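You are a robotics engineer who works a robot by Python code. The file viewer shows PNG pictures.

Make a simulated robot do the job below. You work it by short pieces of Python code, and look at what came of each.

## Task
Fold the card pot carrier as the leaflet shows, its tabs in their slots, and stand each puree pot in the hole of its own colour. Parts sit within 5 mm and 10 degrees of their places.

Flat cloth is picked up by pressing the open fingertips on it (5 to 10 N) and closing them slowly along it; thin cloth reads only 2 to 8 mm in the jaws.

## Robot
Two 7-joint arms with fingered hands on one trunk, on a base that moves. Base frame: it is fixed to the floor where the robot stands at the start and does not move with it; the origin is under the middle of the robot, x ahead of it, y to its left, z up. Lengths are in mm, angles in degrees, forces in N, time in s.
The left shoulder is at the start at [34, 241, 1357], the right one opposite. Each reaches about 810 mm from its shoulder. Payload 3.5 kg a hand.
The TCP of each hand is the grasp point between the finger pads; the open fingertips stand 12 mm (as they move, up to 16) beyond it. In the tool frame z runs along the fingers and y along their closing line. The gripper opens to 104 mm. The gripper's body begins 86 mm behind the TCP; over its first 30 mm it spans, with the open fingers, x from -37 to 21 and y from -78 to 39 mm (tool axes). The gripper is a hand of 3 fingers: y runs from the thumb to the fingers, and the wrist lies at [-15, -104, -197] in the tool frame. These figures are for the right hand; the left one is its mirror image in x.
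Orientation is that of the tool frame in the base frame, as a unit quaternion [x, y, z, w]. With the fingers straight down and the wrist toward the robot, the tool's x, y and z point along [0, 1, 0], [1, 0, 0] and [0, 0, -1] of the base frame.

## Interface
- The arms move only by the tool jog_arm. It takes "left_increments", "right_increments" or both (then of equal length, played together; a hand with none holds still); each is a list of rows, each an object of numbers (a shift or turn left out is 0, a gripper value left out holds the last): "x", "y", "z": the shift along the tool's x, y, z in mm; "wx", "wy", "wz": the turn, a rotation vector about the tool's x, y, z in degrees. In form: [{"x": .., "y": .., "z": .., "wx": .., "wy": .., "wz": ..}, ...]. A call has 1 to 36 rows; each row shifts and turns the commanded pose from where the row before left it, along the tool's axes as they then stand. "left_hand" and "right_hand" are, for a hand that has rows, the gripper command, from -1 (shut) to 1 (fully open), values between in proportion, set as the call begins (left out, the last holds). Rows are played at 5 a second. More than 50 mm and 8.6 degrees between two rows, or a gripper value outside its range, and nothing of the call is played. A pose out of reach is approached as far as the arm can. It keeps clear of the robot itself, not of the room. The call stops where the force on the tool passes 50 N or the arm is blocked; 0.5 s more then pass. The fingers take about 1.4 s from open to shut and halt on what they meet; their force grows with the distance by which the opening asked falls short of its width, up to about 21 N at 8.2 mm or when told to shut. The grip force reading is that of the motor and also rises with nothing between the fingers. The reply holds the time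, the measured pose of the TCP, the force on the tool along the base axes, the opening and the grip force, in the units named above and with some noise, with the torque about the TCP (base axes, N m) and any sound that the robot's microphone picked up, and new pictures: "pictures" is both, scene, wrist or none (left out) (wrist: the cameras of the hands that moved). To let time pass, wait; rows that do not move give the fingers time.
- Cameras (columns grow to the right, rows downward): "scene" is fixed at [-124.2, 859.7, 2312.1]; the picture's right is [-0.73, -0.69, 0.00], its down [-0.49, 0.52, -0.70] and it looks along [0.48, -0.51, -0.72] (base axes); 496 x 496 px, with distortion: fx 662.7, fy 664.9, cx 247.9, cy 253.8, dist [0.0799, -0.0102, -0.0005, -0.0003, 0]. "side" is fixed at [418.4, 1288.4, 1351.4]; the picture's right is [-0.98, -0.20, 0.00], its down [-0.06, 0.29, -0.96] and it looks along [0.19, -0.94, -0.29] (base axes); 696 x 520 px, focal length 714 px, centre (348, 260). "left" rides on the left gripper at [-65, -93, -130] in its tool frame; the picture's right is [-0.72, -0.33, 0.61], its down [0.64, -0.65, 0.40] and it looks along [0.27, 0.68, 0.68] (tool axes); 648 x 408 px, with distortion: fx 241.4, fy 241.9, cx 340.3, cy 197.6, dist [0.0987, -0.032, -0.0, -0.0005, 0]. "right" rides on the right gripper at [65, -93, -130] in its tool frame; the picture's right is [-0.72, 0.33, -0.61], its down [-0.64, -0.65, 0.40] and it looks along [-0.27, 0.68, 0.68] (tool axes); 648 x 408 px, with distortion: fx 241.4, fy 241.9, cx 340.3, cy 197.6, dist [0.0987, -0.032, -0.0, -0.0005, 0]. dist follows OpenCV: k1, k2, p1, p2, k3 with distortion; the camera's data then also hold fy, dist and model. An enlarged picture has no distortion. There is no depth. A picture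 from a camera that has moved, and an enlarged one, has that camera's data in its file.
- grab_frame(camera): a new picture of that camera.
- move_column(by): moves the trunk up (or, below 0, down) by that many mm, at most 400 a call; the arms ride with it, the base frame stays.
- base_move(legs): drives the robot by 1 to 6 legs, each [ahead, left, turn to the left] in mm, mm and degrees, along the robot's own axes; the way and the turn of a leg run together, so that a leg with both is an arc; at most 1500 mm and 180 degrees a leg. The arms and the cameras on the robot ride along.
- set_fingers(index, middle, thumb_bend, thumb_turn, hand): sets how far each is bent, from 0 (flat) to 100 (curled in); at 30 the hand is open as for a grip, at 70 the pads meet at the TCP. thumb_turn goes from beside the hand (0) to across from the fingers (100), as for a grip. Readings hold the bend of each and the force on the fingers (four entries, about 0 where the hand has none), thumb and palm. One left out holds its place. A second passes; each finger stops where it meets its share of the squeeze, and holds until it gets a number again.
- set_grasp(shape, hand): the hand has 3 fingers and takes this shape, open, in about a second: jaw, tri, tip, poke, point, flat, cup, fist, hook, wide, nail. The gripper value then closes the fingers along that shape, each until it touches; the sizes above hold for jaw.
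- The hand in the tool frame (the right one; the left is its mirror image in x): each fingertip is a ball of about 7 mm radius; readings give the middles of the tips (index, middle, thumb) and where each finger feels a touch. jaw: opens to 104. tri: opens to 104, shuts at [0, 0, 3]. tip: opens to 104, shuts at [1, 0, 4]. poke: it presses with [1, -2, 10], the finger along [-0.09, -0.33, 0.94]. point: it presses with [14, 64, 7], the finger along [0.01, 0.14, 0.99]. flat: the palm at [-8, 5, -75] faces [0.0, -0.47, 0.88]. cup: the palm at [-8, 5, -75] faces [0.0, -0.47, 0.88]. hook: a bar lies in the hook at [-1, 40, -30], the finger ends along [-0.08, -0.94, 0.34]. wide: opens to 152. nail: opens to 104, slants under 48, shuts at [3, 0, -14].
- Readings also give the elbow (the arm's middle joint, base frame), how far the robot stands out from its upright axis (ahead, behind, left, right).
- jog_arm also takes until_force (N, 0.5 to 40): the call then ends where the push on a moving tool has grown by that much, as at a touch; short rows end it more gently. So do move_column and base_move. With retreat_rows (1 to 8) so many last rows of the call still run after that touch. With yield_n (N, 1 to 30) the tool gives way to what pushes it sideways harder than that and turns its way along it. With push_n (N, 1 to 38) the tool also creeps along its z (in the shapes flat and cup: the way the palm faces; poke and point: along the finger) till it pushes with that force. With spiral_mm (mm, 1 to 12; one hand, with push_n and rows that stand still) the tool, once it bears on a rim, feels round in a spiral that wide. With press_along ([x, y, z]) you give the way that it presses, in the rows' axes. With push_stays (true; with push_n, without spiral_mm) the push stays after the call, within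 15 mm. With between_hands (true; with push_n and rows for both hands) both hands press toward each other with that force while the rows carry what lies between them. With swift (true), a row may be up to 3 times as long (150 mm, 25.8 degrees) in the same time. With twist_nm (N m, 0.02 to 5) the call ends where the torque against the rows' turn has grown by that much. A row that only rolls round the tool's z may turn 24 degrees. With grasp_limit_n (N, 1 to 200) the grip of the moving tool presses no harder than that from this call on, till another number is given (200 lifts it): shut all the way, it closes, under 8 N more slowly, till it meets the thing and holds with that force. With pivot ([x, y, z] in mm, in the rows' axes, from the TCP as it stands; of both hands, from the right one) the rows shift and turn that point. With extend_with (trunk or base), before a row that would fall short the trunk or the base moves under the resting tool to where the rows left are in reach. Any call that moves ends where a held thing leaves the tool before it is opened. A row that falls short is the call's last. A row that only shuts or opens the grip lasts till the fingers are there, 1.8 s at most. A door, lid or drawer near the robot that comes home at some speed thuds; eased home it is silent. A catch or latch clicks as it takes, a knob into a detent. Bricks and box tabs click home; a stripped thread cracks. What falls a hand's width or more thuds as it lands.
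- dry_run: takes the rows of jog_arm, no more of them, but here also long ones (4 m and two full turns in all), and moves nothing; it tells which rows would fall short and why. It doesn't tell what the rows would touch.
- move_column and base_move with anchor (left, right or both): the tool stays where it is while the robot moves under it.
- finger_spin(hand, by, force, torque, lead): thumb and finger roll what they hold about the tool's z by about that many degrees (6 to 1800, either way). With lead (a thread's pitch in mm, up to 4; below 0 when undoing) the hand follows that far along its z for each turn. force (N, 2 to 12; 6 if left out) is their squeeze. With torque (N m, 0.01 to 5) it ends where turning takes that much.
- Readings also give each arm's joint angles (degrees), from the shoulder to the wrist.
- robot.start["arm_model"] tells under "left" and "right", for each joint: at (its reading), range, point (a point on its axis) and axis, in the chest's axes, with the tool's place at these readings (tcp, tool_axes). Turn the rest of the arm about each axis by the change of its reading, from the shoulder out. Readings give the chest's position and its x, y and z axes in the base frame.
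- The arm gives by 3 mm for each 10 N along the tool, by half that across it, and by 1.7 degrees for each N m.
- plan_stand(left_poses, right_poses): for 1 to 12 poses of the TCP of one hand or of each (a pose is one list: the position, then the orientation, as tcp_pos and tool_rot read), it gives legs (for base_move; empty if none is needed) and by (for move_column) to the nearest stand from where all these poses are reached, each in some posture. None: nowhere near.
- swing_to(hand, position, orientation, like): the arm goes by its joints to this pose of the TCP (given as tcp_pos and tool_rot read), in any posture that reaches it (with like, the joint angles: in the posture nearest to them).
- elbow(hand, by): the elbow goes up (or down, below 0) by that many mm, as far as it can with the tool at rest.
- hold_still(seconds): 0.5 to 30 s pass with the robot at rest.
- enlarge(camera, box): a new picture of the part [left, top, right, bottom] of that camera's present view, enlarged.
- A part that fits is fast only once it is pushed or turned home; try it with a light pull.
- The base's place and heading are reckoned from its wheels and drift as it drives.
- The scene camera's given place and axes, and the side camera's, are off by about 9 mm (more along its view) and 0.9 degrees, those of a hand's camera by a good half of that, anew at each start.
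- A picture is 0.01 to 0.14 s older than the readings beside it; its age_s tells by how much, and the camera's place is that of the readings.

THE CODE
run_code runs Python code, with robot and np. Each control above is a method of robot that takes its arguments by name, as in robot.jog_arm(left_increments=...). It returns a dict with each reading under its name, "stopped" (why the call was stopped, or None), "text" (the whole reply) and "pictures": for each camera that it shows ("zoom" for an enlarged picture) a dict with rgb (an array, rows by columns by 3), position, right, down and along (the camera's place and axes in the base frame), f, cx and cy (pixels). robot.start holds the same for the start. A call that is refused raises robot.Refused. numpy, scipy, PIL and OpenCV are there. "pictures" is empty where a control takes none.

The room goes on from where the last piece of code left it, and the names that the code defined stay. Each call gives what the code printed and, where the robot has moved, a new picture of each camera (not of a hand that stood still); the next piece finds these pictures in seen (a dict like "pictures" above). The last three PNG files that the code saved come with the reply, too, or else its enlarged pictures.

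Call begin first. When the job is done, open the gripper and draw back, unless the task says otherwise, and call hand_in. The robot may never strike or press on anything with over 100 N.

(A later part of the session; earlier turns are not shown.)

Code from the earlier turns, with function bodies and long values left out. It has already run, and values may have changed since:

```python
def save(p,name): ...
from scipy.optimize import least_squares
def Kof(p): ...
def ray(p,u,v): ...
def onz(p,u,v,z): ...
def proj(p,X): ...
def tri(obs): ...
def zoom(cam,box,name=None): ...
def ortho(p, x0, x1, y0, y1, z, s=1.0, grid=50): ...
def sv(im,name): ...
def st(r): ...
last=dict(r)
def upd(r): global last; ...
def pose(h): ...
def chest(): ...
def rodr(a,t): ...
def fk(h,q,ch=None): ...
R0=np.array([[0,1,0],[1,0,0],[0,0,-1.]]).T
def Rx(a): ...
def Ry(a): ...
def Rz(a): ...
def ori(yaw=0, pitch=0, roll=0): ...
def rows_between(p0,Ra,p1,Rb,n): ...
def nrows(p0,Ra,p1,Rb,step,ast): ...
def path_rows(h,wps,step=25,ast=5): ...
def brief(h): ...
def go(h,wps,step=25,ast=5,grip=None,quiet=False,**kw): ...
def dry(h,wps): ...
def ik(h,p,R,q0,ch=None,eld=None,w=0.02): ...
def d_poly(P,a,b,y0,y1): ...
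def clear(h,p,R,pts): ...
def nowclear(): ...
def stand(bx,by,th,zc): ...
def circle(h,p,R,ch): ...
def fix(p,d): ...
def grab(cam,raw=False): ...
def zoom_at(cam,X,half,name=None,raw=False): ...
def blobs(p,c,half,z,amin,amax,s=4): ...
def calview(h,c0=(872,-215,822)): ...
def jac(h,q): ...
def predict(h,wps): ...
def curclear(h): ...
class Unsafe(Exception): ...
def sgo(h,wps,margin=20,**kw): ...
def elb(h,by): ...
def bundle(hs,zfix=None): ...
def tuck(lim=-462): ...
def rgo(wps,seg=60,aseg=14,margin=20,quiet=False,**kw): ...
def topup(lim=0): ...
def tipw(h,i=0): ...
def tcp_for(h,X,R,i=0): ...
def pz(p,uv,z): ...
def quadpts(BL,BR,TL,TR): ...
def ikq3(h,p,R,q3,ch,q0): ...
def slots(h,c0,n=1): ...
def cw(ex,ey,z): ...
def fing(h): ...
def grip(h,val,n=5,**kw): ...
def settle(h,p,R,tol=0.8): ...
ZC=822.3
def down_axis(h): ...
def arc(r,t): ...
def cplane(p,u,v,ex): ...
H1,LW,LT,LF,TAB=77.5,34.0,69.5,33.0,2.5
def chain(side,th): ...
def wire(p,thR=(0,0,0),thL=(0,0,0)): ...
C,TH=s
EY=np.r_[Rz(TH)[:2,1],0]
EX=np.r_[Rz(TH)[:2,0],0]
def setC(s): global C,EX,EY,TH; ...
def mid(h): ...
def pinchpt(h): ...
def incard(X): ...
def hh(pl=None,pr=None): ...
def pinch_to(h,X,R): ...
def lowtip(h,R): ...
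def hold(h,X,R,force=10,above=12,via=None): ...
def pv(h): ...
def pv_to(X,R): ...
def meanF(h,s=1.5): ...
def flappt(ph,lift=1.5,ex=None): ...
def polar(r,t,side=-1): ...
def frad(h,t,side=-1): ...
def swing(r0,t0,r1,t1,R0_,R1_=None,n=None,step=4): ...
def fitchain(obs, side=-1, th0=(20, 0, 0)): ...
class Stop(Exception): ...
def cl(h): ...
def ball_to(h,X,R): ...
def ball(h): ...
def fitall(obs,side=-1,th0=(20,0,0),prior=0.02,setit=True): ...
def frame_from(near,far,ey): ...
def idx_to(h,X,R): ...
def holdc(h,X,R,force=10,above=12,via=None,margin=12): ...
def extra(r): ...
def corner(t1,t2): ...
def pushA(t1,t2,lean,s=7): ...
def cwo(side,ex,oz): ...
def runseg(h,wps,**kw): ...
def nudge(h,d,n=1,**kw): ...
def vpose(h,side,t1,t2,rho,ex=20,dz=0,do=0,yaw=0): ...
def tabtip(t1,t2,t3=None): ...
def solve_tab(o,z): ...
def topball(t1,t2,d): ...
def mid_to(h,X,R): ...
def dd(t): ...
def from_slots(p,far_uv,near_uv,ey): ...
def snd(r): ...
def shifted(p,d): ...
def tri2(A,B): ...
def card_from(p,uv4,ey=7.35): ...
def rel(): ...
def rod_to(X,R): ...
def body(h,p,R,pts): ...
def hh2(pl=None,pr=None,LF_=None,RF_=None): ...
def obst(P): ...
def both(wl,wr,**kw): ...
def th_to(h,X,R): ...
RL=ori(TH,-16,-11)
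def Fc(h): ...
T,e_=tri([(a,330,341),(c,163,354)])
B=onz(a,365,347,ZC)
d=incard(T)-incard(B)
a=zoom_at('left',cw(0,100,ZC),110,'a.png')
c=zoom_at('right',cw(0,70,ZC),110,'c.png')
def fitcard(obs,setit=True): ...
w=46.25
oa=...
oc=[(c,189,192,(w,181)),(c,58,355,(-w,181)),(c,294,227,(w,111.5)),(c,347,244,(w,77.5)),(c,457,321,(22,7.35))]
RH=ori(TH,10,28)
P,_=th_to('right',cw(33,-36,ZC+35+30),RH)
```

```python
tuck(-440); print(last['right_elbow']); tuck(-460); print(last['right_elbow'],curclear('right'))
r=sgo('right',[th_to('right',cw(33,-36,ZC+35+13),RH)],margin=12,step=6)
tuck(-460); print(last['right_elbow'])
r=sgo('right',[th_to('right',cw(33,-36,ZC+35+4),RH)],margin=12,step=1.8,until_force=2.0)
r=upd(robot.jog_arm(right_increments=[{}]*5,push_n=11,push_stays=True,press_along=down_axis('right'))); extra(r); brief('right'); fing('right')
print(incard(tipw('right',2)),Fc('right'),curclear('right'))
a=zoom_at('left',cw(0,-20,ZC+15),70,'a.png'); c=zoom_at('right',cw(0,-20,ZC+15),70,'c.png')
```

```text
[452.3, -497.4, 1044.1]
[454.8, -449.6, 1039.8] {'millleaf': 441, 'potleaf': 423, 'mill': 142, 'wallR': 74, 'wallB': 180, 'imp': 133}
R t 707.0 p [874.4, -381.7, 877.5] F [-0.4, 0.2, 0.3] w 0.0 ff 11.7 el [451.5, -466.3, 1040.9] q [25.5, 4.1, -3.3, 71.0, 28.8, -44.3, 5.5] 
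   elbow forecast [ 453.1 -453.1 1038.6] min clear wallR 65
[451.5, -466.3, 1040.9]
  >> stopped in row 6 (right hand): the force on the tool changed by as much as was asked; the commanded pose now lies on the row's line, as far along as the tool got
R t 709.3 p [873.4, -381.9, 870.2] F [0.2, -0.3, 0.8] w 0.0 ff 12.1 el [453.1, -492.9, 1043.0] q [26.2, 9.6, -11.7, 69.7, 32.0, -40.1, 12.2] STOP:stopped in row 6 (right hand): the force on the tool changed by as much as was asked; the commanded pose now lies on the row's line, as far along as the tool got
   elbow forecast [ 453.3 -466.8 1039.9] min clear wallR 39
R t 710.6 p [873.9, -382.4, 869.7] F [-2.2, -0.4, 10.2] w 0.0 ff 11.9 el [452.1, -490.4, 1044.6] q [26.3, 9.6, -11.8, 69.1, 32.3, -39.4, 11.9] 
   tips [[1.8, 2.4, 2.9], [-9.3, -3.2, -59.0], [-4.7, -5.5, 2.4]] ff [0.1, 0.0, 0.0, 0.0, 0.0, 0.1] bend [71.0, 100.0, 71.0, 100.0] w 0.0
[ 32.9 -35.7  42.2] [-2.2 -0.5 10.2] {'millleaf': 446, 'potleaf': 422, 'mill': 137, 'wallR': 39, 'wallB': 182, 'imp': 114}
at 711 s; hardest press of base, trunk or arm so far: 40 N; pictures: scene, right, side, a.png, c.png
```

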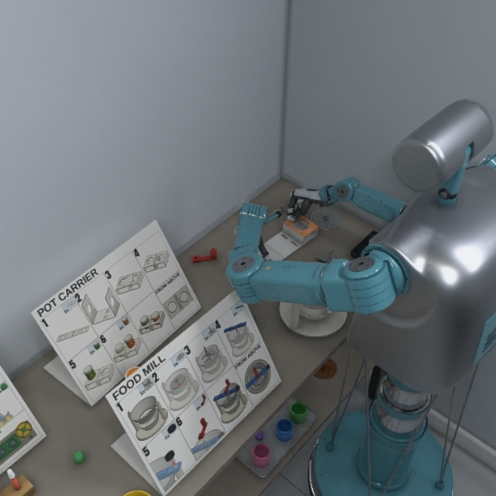

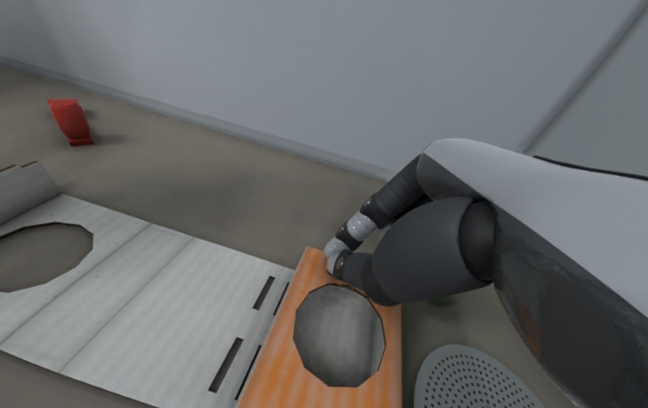

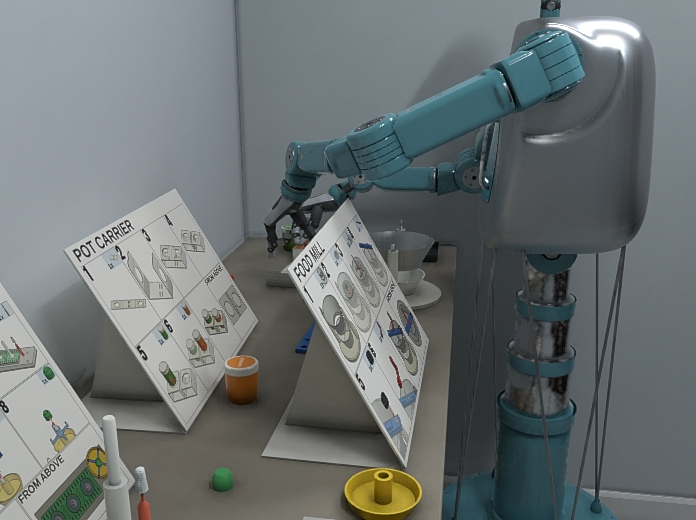

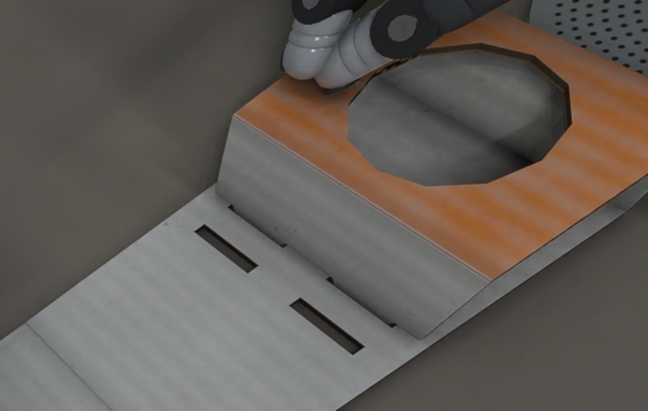

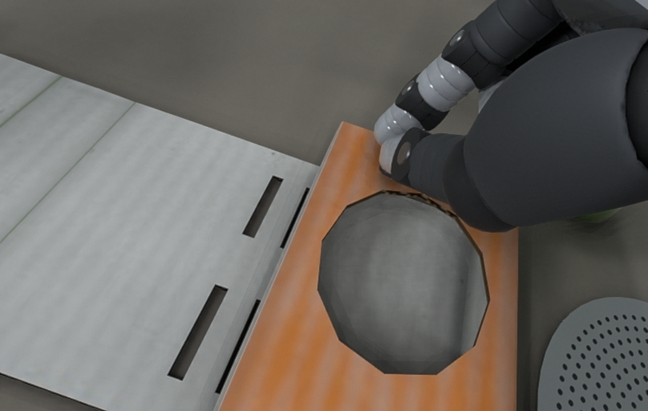

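```python
oa=[(a,226,248,(22,7.35)),(a,326,326,(-22,7.35)),(a,26,323,(w,77.5))]
oc=[(c,262,206,(22,7.35)),(c,197,332,(-22,7.35)),(c,136,102,(w,77.5)),(c,61,76,(w,111.5))]
fitcard(oa,False); fitcard(oc,False); fitcard(oa+oc)
th=fitchain([(a,234,114,2,1),(a,493,280,2,-1),(a,216,192,3,1),(a,422,339,3,-1),(c,343,121,2,1)],-1,(90,90,90)); print(chain(-1,th))
print(incard(tri([(a,234,114),(c,343,121)])[0]))
```

```text
card [ 838.2 -347.5   -2.6] rms 0.15
card [ 837.  -345.7   -3.1] rms 0.19
card [ 837.7 -346.5   -2.8] rms 0.66
angles [85.3 94.6 84.4] rms 0.39
[[-77.5   0. ]
 [-80.3  33.9]
 [-10.8  34. ]
 [ -7.5   1.2]]
[ 45.8 -10.6  34.1]
at 711 s; hardest press of base, trunk or arm so far: 40 N; pictures: none, as the robot has not moved
```

```python
RP=ori(TH,0,-2)
P=cw(0,182,ZC+24)
print(predict('left',[(P+[0,0,40],RP),(P,RP)]))
r=sgo('left',[(P+[0,0,45],RP)],margin=10,step=10,ast=4)
r=sgo('left',[(P,RP)],margin=10,step=5,until_force=2.5)
fing('left'); print([incard(tipw('left',i)) for i in (0,2)])
a=zoom_at('left',cw(0,182,ZC+20),75,'a.png'); c=zoom_at('right',cw(20,182,ZC+20),50,'c.png'); b=zoom_at('side',cw(10,182,ZC+20),70,'b.png')
```

```text
({'millleaf': 27, 'potleaf': 176, 'mill': 36, 'wallR': 339, 'wallB': 190, 'imp': 126}, np.float64(7.165506678623144e-06), array([ 582.7,   66.6, 1146.9]), array([ 60.6,  12.4, -89.3,  63.6,  26.2, -52.2,  73.7]))
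L t 714.8 p [846.8, -164.9, 891.2] F [0.3, 0.3, -0.1] w 97.3 ff 0.1 el [591.6, 85.8, 1165.7] q [64.1, 15.5, -87.2, 72.2, 28.9, -59.3, 72.4] 
   elbow forecast [ 591.3   84.1 1165.7] min clear millleaf 33
L t 717.0 p [846.3, -165.0, 846.0] F [0.1, -1.1, -0.1] w 97.3 ff 0.1 el [585.9, 66.0, 1148.6] q [60.6, 12.7, -89.2, 63.8, 26.4, -51.9, 73.7] 
   elbow forecast [ 581.6   66.6 1145.4] min clear millleaf 27
   tips [[-0.2, 58.5, 1.7], [9.2, -5.2, -46.5], [-0.7, -59.2, 1.5]] ff [0.0, 0.0, 0.0, 0.1, 0.1, 0.0] bend [31.0, 93.0, 30.0, 97.0] w 97.3
[array([ 58.3, 181.5,  22. ]), array([-59.4, 180.9,  22.3])]
at 718 s; hardest press of base, trunk or arm so far: 40 N; pictures: scene, left, side, a.png, c.png, b.png
```

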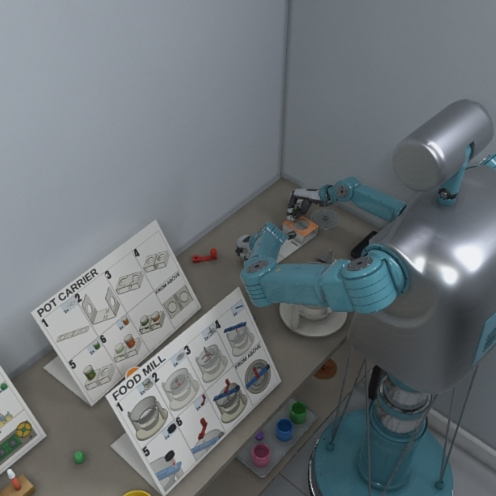

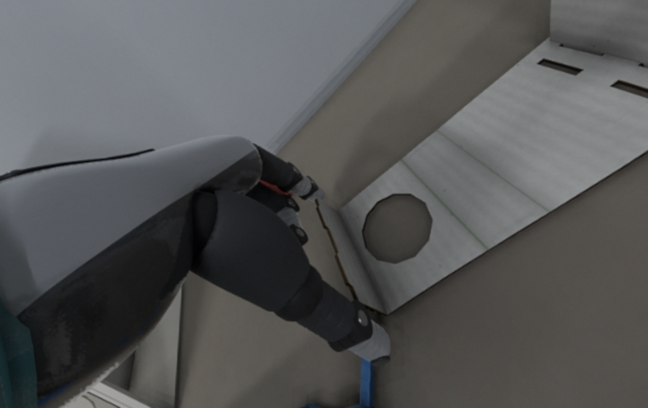

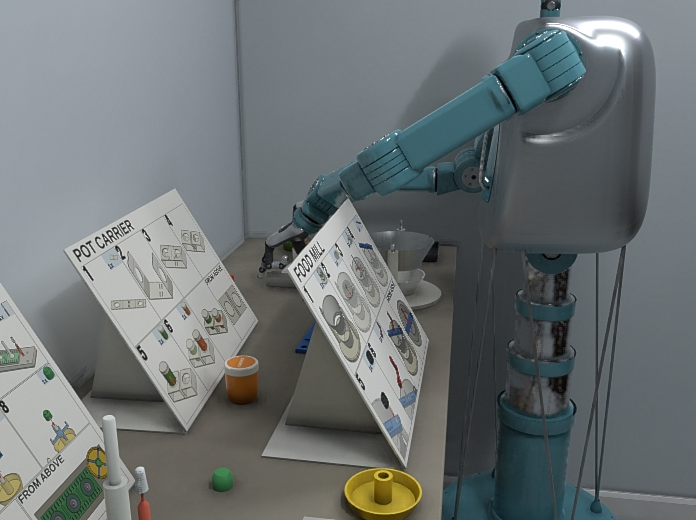

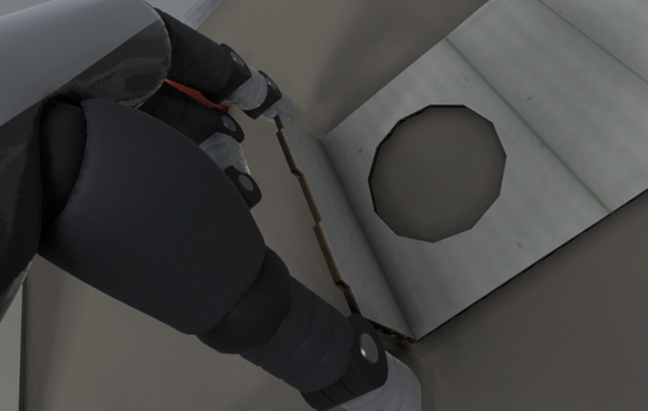

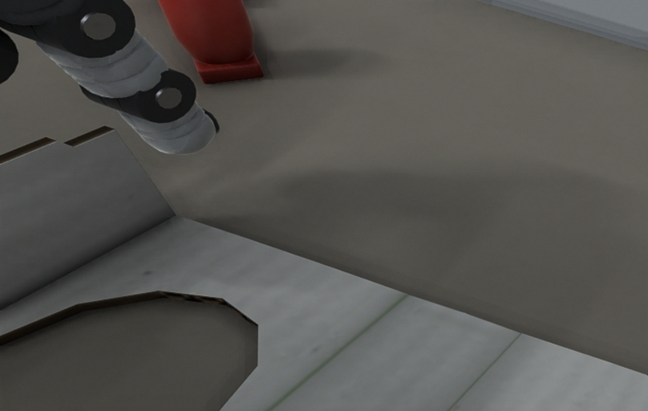

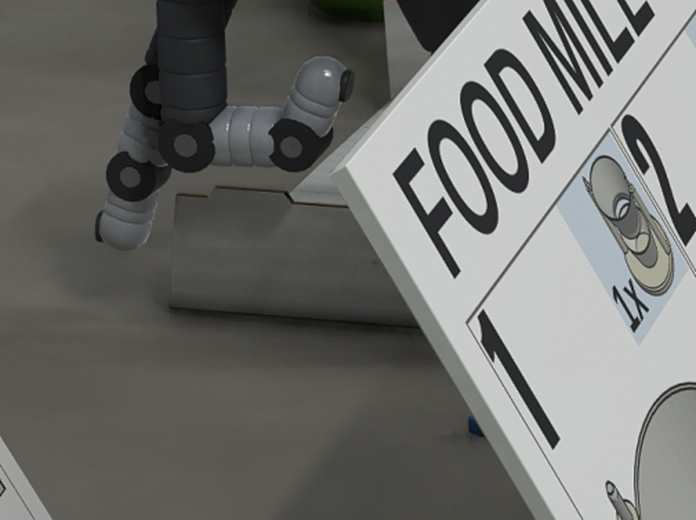

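```python
A1=incard(onz(a,322,139,ZC)); A2=incard(onz(a,417,341,ZC)); A3=incard(onz(a,281,118,ZC+33)); print(A1,A2,A3)
print(incard(tri([(a,281,118),(c,116,129)])[0]),incard(onz(c,176,216,ZC)))
eyf=(A1[1]+A2[1])/2+1.0+0.3*(A3[1]-A1[1])
cur=np.mean([incard(tipw('left',i))[1] for i in (0,2)]); print(eyf,cur)
if abs(eyf-cur)>0.5: nudge('left',(eyf-cur)*EY,1)
r=grip('left',0.3,7,grasp_limit_n=9); print([incard(tipw('left',i)) for i in (0,2)],last.get('left_touch'))
a=zoom_at('left',cw(0,182,ZC+20),75,'a.png'); c=zoom_at('right',cw(20,182,ZC+20),50,'c.png')
```

```text
[ 45.4 178.8   0. ] [-47.  178.8   0. ] [ 37.4 177.7  33. ]
[ 41.4 179.4  30.3] [ 44.3 179.7   0. ]
179.47 181.2
  >> stopped in row 7 (left hand): the held thing left the tool; the commanded pose is now the measured one
L t 722.6 p [846.3, -166.8, 846.5] F [-0.2, 0.8, 0.4] w 67.8 ff 0.2 el [584.4, 67.8, 1148.1] q [60.6, 12.2, -89.1, 63.4, 26.5, -51.9, 73.6] STOP:stopped in row 7 (left hand): the held thing left the tool; the commanded pose is now the measured one
   tips [[0.3, 41.2, 3.5], [9.2, -5.2, -46.5], [0.2, -40.5, 3.3]] ff [0.1, 0.1, 0.0, 0.0, 0.3, 0.0] bend [44.0, 93.0, 44.0, 100.0] w 67.8
[array([ 41.1, 180. ,  20.7]), array([-40.6, 180.1,  20.9])] [None, [7.4, 41.0, -4.0], None]
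at 723 s; hardest press of base, trunk or arm so far: 40 N; pictures: scene, left, side, a.png, c.png
```

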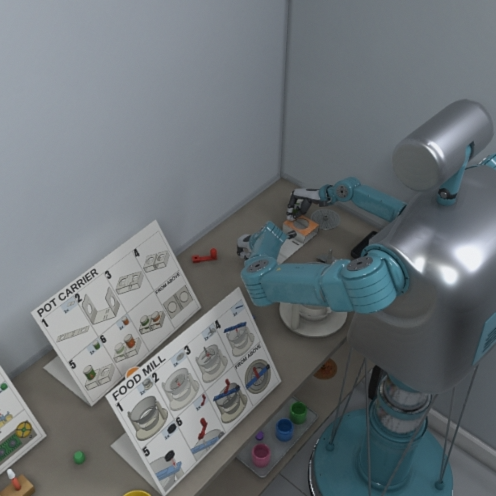

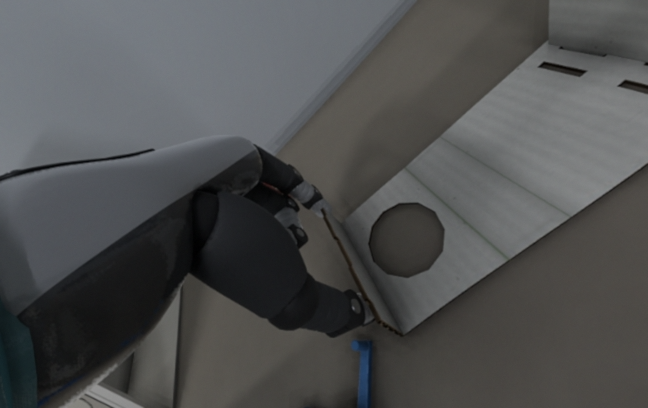

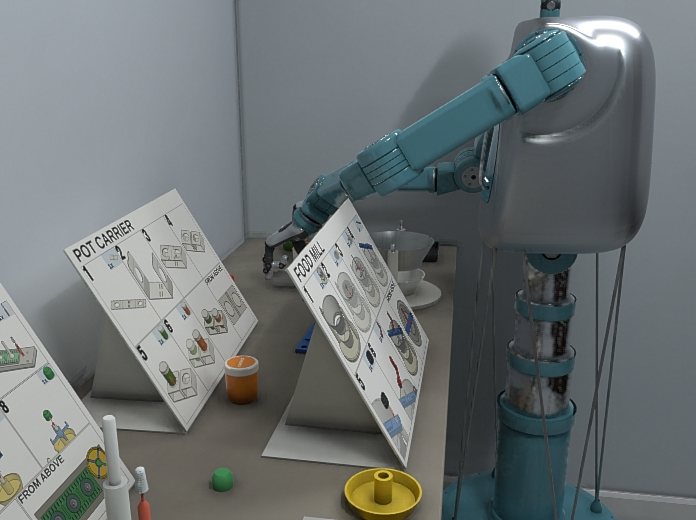

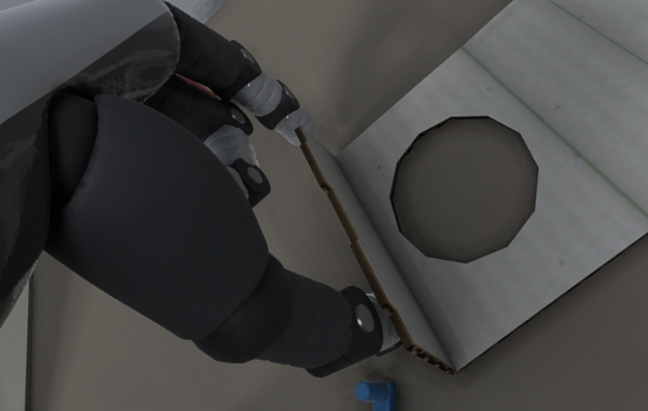

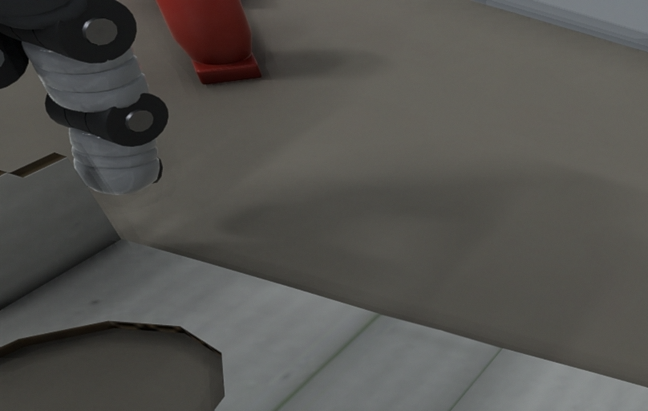

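```python
print(incard(onz(a,335,154,ZC)),incard(onz(a,456,372,ZC)),incard(onz(a,411,344,ZC+33)),incard(onz(a,302,129,ZC+33)))
r=grip('left',1.0,5)
r=sgo('left',[(pose('left')[0]+[0,0,50],None)],margin=10,step=8)
a=zoom_at('left',cw(0,110,ZC),100,'a.png'); c=zoom_at('right',cw(0,60,ZC),100,'c.png')
def orw(yaw,lean,fw=0): return Rz(TH)@Rx(lean)@Ry(-fw)@Rz(yaw)@R0
def pinch_pt(t1,s=24):
    t=np.radians(t1); u=np.array([np.cos(t),np.sin(t)]); n=np.array([-u[1],u[0]])
    return np.array([H1,0])+104.5*u+s*n
for yaw in (-60,-75,-90):
  for lean in (10,20,30):
    for fw in (0,10):
        wp=[(cw(0,182,ZC+75),orw(yaw,lean,fw)),(cw(0,182,ZC+24),orw(yaw,lean,fw))]+[(cwo(1,0,pinch_pt(t)),orw(yaw,max(lean,t*0.7),fw)) for t in (25,50)]
        w_,err,el,q=predict('left',wp); print(yaw,lean,fw,w_['millleaf'],w_['potleaf'],w_['mill'],round(err,1),q.round(),hh(pl=wp[-1])[0])
```

```text
[ 34.2 177.    0. ] [-59.7 170.9   0. ] [-56.7 166.4  33. ] [ 25.7 171.5  33. ]
L t 728.6 p [846.3, -166.7, 846.5] F [0.3, -0.7, 1.0] w 98.4 ff 0.1 el [584.4, 67.8, 1148.1] q [60.6, 12.2, -89.1, 63.4, 26.5, -51.9, 73.6] 
   tips [[-0.4, 58.6, 2.1], [9.2, -5.2, -46.5], [-0.7, -59.7, 0.6]] ff [0.1, 0.0, 0.0, 0.0, 0.0, 0.1] bend [30.0, 93.0, 34.0, 97.0] w 98.4
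L t 731.0 p [846.8, -166.5, 895.8] F [-1.0, -0.3, 0.3] w 98.4 ff 0.0 el [593.9, 85.5, 1163.3] q [64.1, 15.8, -86.7, 73.0, 29.2, -59.4, 72.4] 
   elbow forecast [ 591.9   85.4 1167.4] min clear millleaf 34
-60 10 0 35 159 27 0.2 [  75.  -21. -101.   16.   75.  -60.  -23.] 79
-60 10 10 35 169 4 0.0 [  80.   -8. -109.   47.   66.  -56.   -3.] 70
-60 20 0 36 186 24 0.2 [ 75. -21. -97.  16.  72. -61. -23.] 79
-60 20 10 36 190 0 0.0 [  78.   -7. -105.   47.   62.  -57.   -4.] 70
-60 30 0 36 190 22 0.1 [ 74. -21. -95.  15.  69. -61. -23.] 79
-60 30 10 36 190 -2 0.0 [  76.   -7. -102.   47.   59.  -59.   -5.] 70
-75 10 0 35 143 50 21.8 [ 70. -23. -94.   2.  91. -63. -75.] 79
-75 10 10 35 158 28 0.0 [  78.  -13. -107.   33.   81.  -57.  -32.] 70
-75 20 0 36 179 36 22.2 [  79.    5. -103.   67.   76.  -67.  -12.] 79
-75 20 10 36 185 22 0.0 [  77.  -12. -102.   33.   76.  -59.  -32.] 70
-75 30 0 36 189 29 82.7 [  76.  -12. -101.   32.   80.  -63.  -31.] 79
-75 30 10 36 190 18 0.0 [ 76. -12. -99.  33.  73. -60. -33.] 70
-90 10 0 34 143 33 149.9 [  79.  -16. -102.   20.   99.  -74.  -55.] 75
-90 10 10 34 147 41 31.6 [  78.  -10. -104.   36.   87.  -65.  -48.] 67
-90 20 0 33 175 13 225.6 [  84.   -8. -105.   39.  103.  -72.  -45.] 75
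-90 20 10 36 180 46 17.9 [  78.   -5. -102.   47.   82.  -66.  -41.] 67
-90 30 0 36 189 29 215.8 [  84.  -10. -110.   35.  106.  -72.  -47.] 75
-90 30 10 36 189 25 56.2 [  77.   -3. -100.   49.   79.  -67.  -40.] 67
at 731 s; hardest press of base, trunk or arm so far: 40 N; pictures: scene, left, side, a.png, c.png
```

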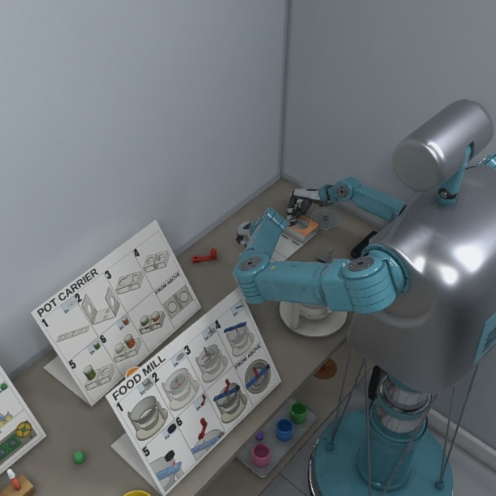

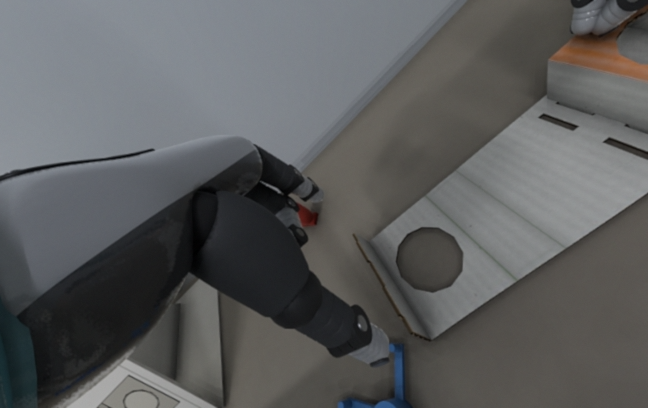

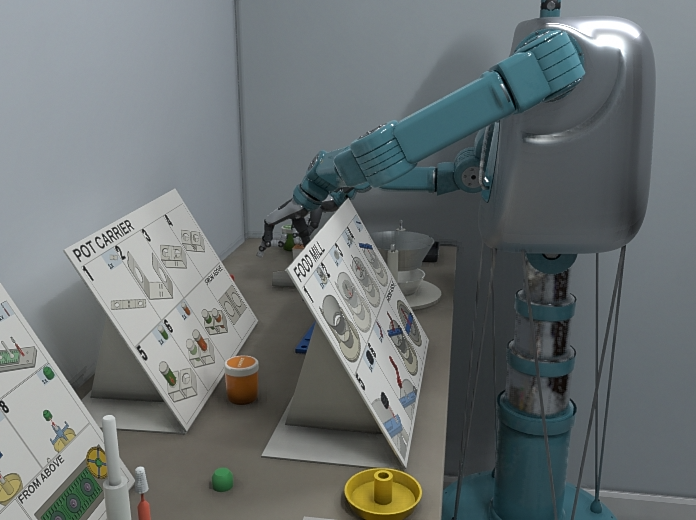

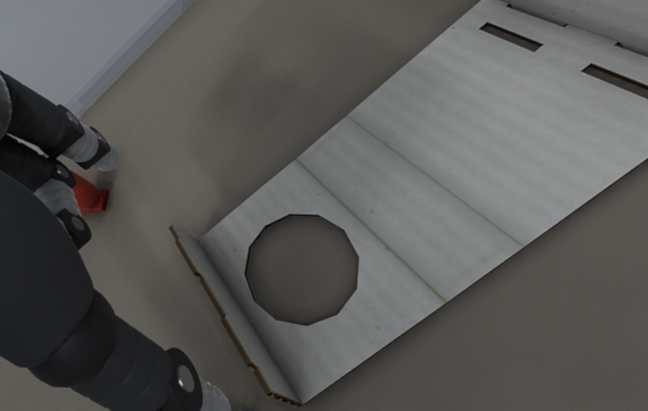

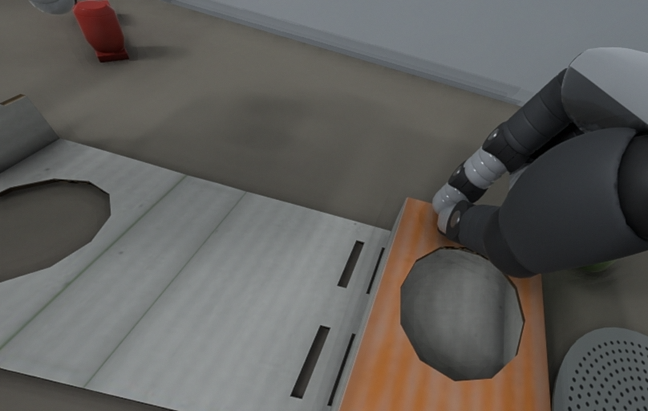

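```python
oa=[(a,203,237,(w,181)),(a,301,404,(-w,181)),(a,296,158,(w,111.5)),(a,446,303,(-w,111.5)),(a,348,116,(w,77.5)),(a,525,247,(-w,77.5)),(a,511,37,(22,7.35))]
oc=[(c,60,138,(w,181)),(c,186,175,(w,111.5)),(c,246,191,(w,77.5)),(c,350,264,(22,7.35)),(c,310,362,(-22,7.35))]
fitcard(oa,False); fitcard(oc,False); fitcard(oa+oc)
def orw(yaw,lean,fw=0): return Rz(TH)@Rx(lean)@Ry(-fw)@Rz(yaw)@R0
YW=-74
wp=[(cw(10,182,ZC+75),orw(YW,12,8)),(cw(10,182,ZC+24),orw(YW,12,8))]+[(cwo(1,10,pinch_pt(t)),orw(YW,max(12,t*0.7),8)) for t in (20,40,60)]
print(predict('left',wp),[hh(pl=x)[0] for x in wp])
grip('left',-0.4,4)
r=sgo('left',wp[:1],margin=12,step=10,ast=5)
r=sgo('left',wp[1:2],margin=12,step=5,until_force=2.5); print([incard(tipw('left',i)) for i in (0,2)])
a=zoom_at('left',cw(0,182,ZC+20),75,'a.png'); c=zoom_at('right',cw(10,182,ZC+20),60,'c.png')
```

```text
card [ 835.1 -351.5    1. ] rms 1.14
card [ 836.  -349.1    1.1] rms 0.3
card [ 835.8 -350.5    1.3] rms 1.24
({'millleaf': 35, 'potleaf': 171, 'mill': 18, 'wallR': 287, 'wallB': 184, 'imp': 159}, np.float64(92.86396346610869), array([ 568.8, -113.1, 1204.2]), array([  78.9,  -14.5, -109.5,   37.5,   76.2,  -66.5,  -19. ])) [139, 153, 128, 89, 50]
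L t 733.6 p [846.7, -166.4, 895.6] F [-0.3, -1.1, 0.3] w 29.7 ff 0.2 el [593.9, 85.5, 1163.3] q [64.1, 15.8, -86.7, 73.0, 29.1, -59.4, 72.4] 
   tips [[0.2, 23.0, 4.0], [9.2, -5.2, -46.5], [-0.2, -24.5, 3.3]] ff [0.1, 0.0, 0.1, 0.0, 0.1, 0.0] bend [57.0, 93.0, 58.0, 100.0] w 29.7
L t 737.0 p [843.6, -169.0, 896.6] F [-0.4, -1.1, 0.3] w 29.7 ff 0.1 el [609.9, 76.1, 1204.7] q [73.3, 14.1, -95.8, 59.4, 81.4, -41.9, -28.8] 
   elbow forecast [ 610.7   75.6 1205.7] min clear mill 50
L t 739.6 p [839.3, -168.3, 847.8] F [-0.3, -0.2, -0.1] w 29.7 ff 0.1 el [601.6, 51.6, 1173.0] q [67.4, 10.0, -94.4, 49.5, 82.6, -38.1, -36.2] 
   elbow forecast [ 600.    50.9 1174.6] min clear mill 18
[array([ 14.5, 161.2,  17.9]), array([  1. , 205.9,  26.2])]
at 740 s; hardest press of base, trunk or arm so far: 40 N; pictures: scene, left, side, a.png, c.png
```

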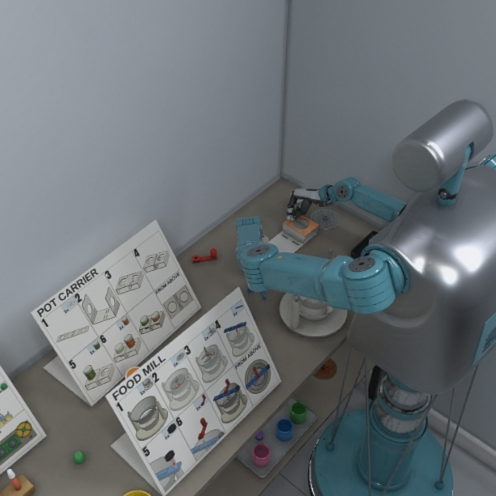

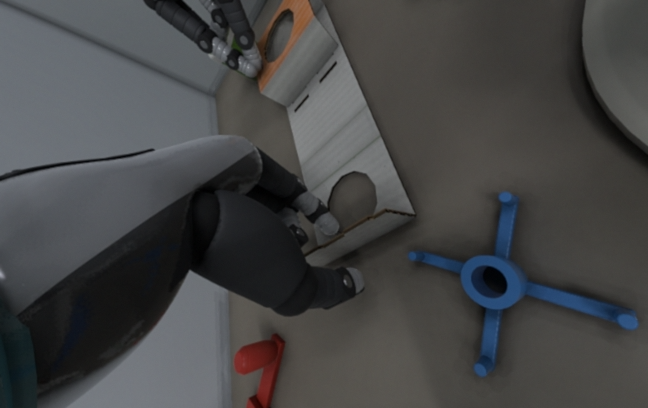

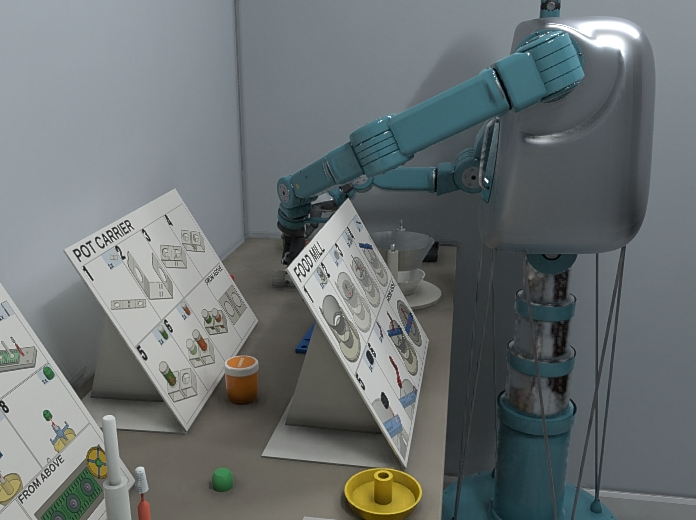

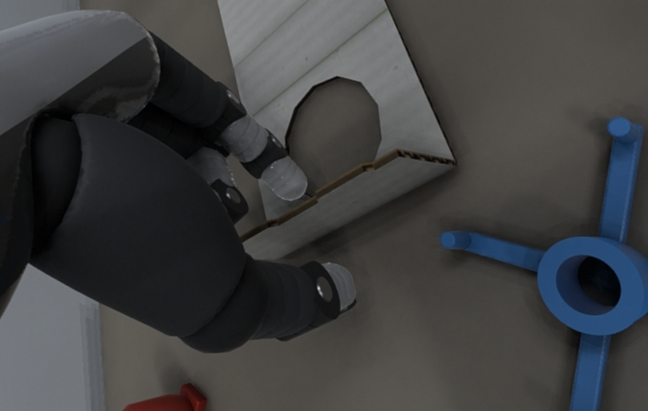

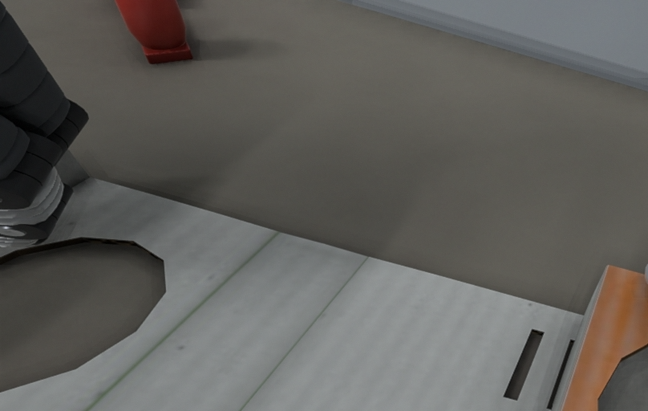

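```python
r=nudge('left',[0,0,-2]-1.0*EY,1)
r=grip('left',-1,6,grasp_limit_n=10); print([incard(tipw('left',i)) for i in (0,2)],incard(pose('left')[0]))
for k in (0.4,0.55,0.7):
  for fw in (8,15):
    for yw in (-74,-64):
        wp=[(cwo(1,10,pinch_pt(t)),orw(YW+(yw-YW)*t/60,max(12,t*k),8+(fw-8)*min(1,t/40))) for t in (20,40,60)]
        w_,err,el,q=predict('left',wp); print(k,fw,yw,w_['millleaf'],w_['mill'],round(err,1),q.round(),hh(pl=wp[-1])[0])
a=zoom_at('left',cw(0,182,ZC+20),60,'a.png')
```

```text
L t 742.5 p [841.2, -169.6, 844.9] F [-0.8, -2.2, 0.4] w 0.1 ff 9.7 el [599.1, 51.5, 1170.2] q [67.0, 9.6, -94.2, 48.7, 82.8, -37.9, -36.8] 
   tips [[-1.3, 7.0, 5.3], [8.2, -4.1, -56.6], [0.4, -7.5, 3.2]] ff [10.5, 0.1, 0.0, 0.0, 8.1, 0.0] bend [68.0, 100.0, 70.0, 100.0] w 0.1
[array([ 10.8, 174.9,  16.1]), array([  8.1, 188.6,  20.8])] [  9.4 180.7  22.6]
0.4 8 -74 44 20 0.0 [ 77.  -7. -98.  39.  79. -54. -26.] 65
0.4 8 -64 44 19 0.0 [  78.   -5. -101.   48.   69.  -52.   -6.] 68
0.4 15 -74 43 18 0.0 [  78.   -3. -101.   52.   69.  -50.  -17.] 59
0.4 15 -64 43 16 0.0 [  77.   -1. -101.   58.   57.  -51.    2.] 62
0.55 8 -74 44 20 0.5 [ 76. -23. -99.  12.  80. -59. -38.] 60
0.55 8 -64 44 19 0.0 [  78.  -14. -103.   34.   70.  -58.  -12.] 60
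0.55 15 -74 43 18 0.0 [  78.  -11. -103.   40.   70.  -57.  -21.] 53
0.55 15 -64 43 16 0.0 [  78.   -8. -104.   48.   60.  -57.   -3.] 53
0.7 8 -74 45 20 91.6 [  78.  -15. -108.   36.   74.  -67.  -20.] 50
0.7 8 -64 45 19 10.2 [  73.  -23. -104.    2.   72.  -60.  -28.] 49
0.7 15 -74 44 18 45.2 [  74.  -23. -104.   13.   72.  -60.  -35.] 43
0.7 15 -64 44 16 0.0 [  76.  -19. -107.   32.   62.  -61.  -11.] 42
at 743 s; hardest press of base, trunk or arm so far: 40 N; pictures: scene, left, side, a.png
```

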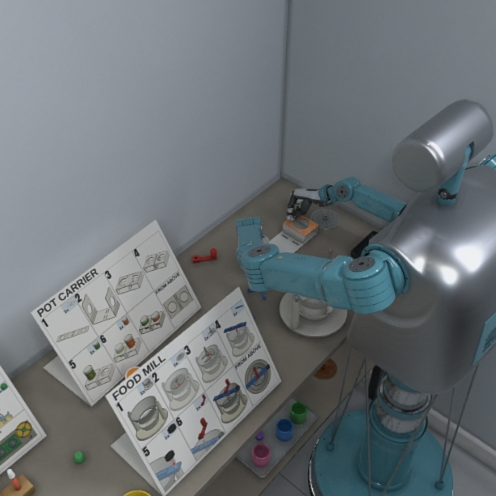

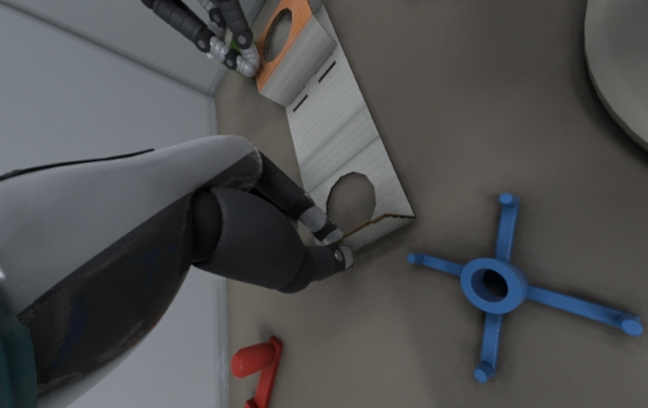

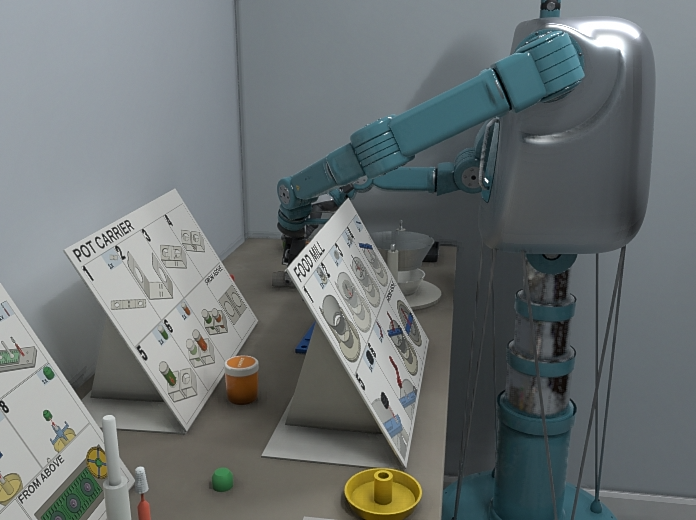

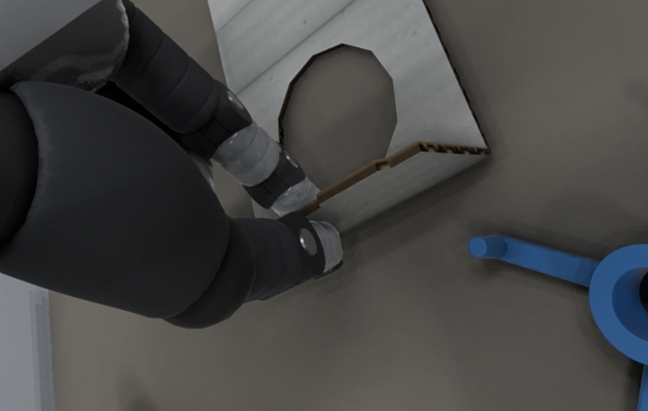

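```python
def liftpose(t): return pinch_to('left',cwo(1,10,pinch_pt(t,19)),orw(YW+6*t/60,max(12,t*0.58),8+4*min(1,t/40)))
for t in (10,20,30,40,48,56):
    r=runseg('left',[liftpose(t)],step=5,ast=2.5,until_force=8)
    print(t,Fc('left'),Fc('right'),last['left_width'],last['left_finger forces'],hh()[0])
a=zoom_at('left',cw(0,110,ZC+40),90,'a.png'); c=zoom_at('right',cw(0,100,ZC+40),90,'c.png')
```

```text
10 [ 0.9 -1.2 -2.6] [ 0.1  2.1 11.2] 0.1 [9.6, 0.0, 0.1, 0.1, 7.8, 0.0] 140
20 [-0.5 -0.7 -3. ] [ 0.1 -0.  10.9] 0.1 [9.3, 0.0, 0.0, 0.0, 9.4, 0.0] 131
30 [-0.6  0.4 -0.8] [-0.  -1.1 10.5] 0.1 [9.8, 0.0, 0.1, 0.0, 9.8, 0.1] 110
40 [ 0.1 -0.1 -1.7] [-0.6 -0.5 11.1] 0.0 [10.4, 0.0, 0.0, 0.1, 9.6, 0.0] 91
48 [-0.3  0.7 -2.1] [-0.5 -1.  11.5] 0.0 [10.5, 0.1, 0.1, 0.1, 9.8, 0.0] 79
56 [-0.8  1.1 -2.8] [ 0.2 -0.  11.3] 0.0 [10.4, 0.1, 0.0, 0.0, 9.7, 0.0] 64
at 750 s; hardest press of base, trunk or arm so far: 40 N; pictures: scene, left, side, a.png, c.png
```

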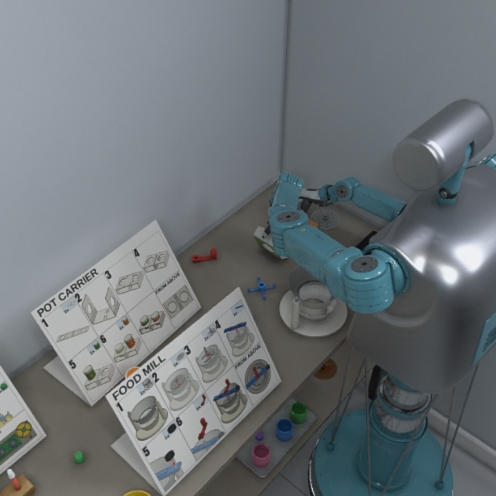

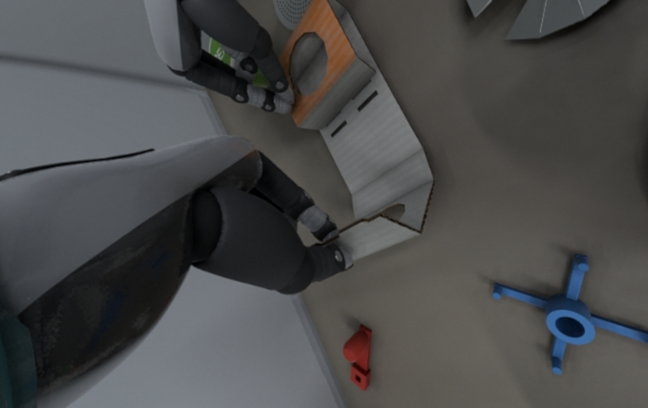

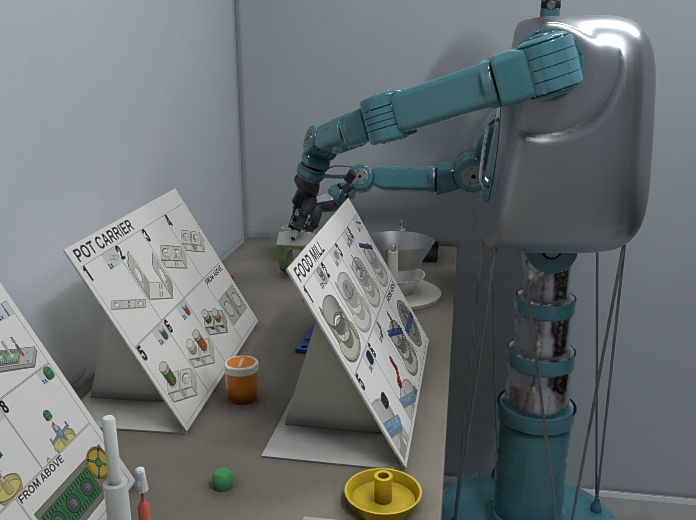

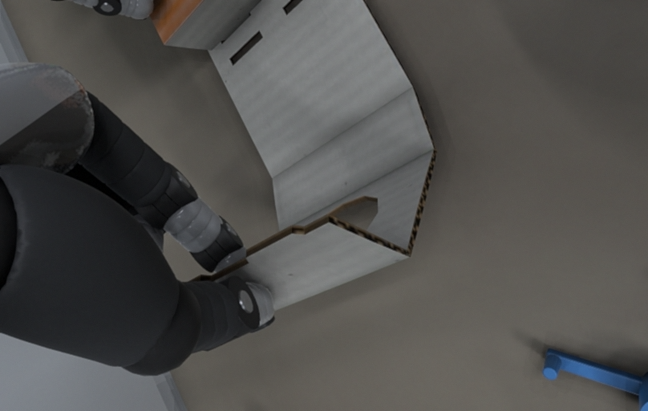

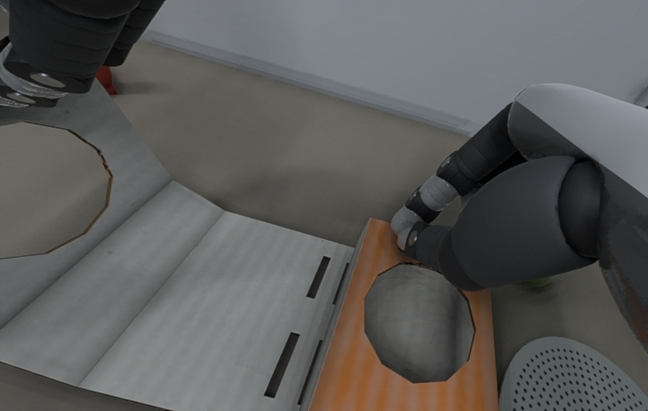

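```python
fitcard([(a,413,88,(-w,77.5)),(a,273,178,(w,77.5)),(a,246,48,(22,7.35))],False)
fitcard([(c,225,211,(w,77.5)),(c,79,386,(-w,77.5)),(c,318,277,(22,7.35)),(c,282,365,(-22,7.35))])
th=fitchain([(a,435,151,1,-1),(a,409,254,2,-1),(a,331,219,3,-1),(c,173,180,1,1),(c,95,79,2,1)],1,(30,30,80)); print(chain(1,th),incard(pose('left')[0]))
```

```text
card [ 839.9 -349.5    1.1] rms 0.05
card [ 837.5 -350.5    0.9] rms 0.45
angles [24.2 45.2 53.1] rms 1.64
[[ 77.5   0. ]
 [108.5  13.9]
 [133.   79. ]
 [115.2 106.8]] [  8.3 118.3  99.7]
at 750 s; hardest press of base, trunk or arm so far: 40 N; pictures: none, as the robot has not moved
```

```python
def chainpose(t1,t2,t3,s=25,yw=-70,fw=11,ex=9):
    ch=chain(1,(t1,t2,t3)); a3=np.radians(t1+t2+t3); X=ch[2]+s*np.array([np.cos(a3),np.sin(a3)])+1*np.array([np.sin(a3),-np.cos(a3)])
    return pinch_to('left',cwo(1,ex,X),orw(yw,t1+t2+t3-90,fw))
for th_ in [(20,38,65),(15,28,80),(11,20,90)]:
    r=runseg('left',[chainpose(*th_)],step=5,ast=2.5,until_force=8); print(th_,Fc('left'),last['left_wrist_torque'],last['left_finger forces'])
r=grip('left',-0.45,5)
a=zoom_at('left',cw(0,120,ZC+30),90,'a.png'); c=zoom_at('right',cw(0,120,ZC+30),90,'c.png')
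```

```text
(20, 38, 65) [ 0.2 -0.8 -2.3] [-0.05, 0.02, -0.02] [10.8, 0.1, 0.0, 0.0, 9.5, 0.0]
(15, 28, 80) [ 0.9  0.2 -0.7] [-0.01, -0.02, -0.01] [10.7, 0.0, 0.0, 0.0, 10.0, 0.0]
(11, 20, 90) [0.  1.  1.2] [-0.02, 0.02, -0.05] [9.9, 0.0, 0.0, 0.0, 10.7, 0.0]
L t 755.9 p [844.4, -193.8, 887.5] F [-1.4, 0.0, 0.0] w 29.6 ff 0.1 el [604.6, -14.9, 1196.0] q [71.4, -2.5, -95.2, 45.3, 60.6, -55.7, -18.3] 
   tips [[-0.7, 21.0, 4.3], [7.5, -3.9, -46.7], [1.0, -22.9, 3.3]] ff [0.0, 0.0, 0.1, 0.1, 0.1, 0.1] bend [59.0, 93.0, 58.0, 100.0] w 29.6
at 756 s; hardest press of base, trunk or arm so far: 40 N; pictures: scene, left, side, a.png, c.png
```

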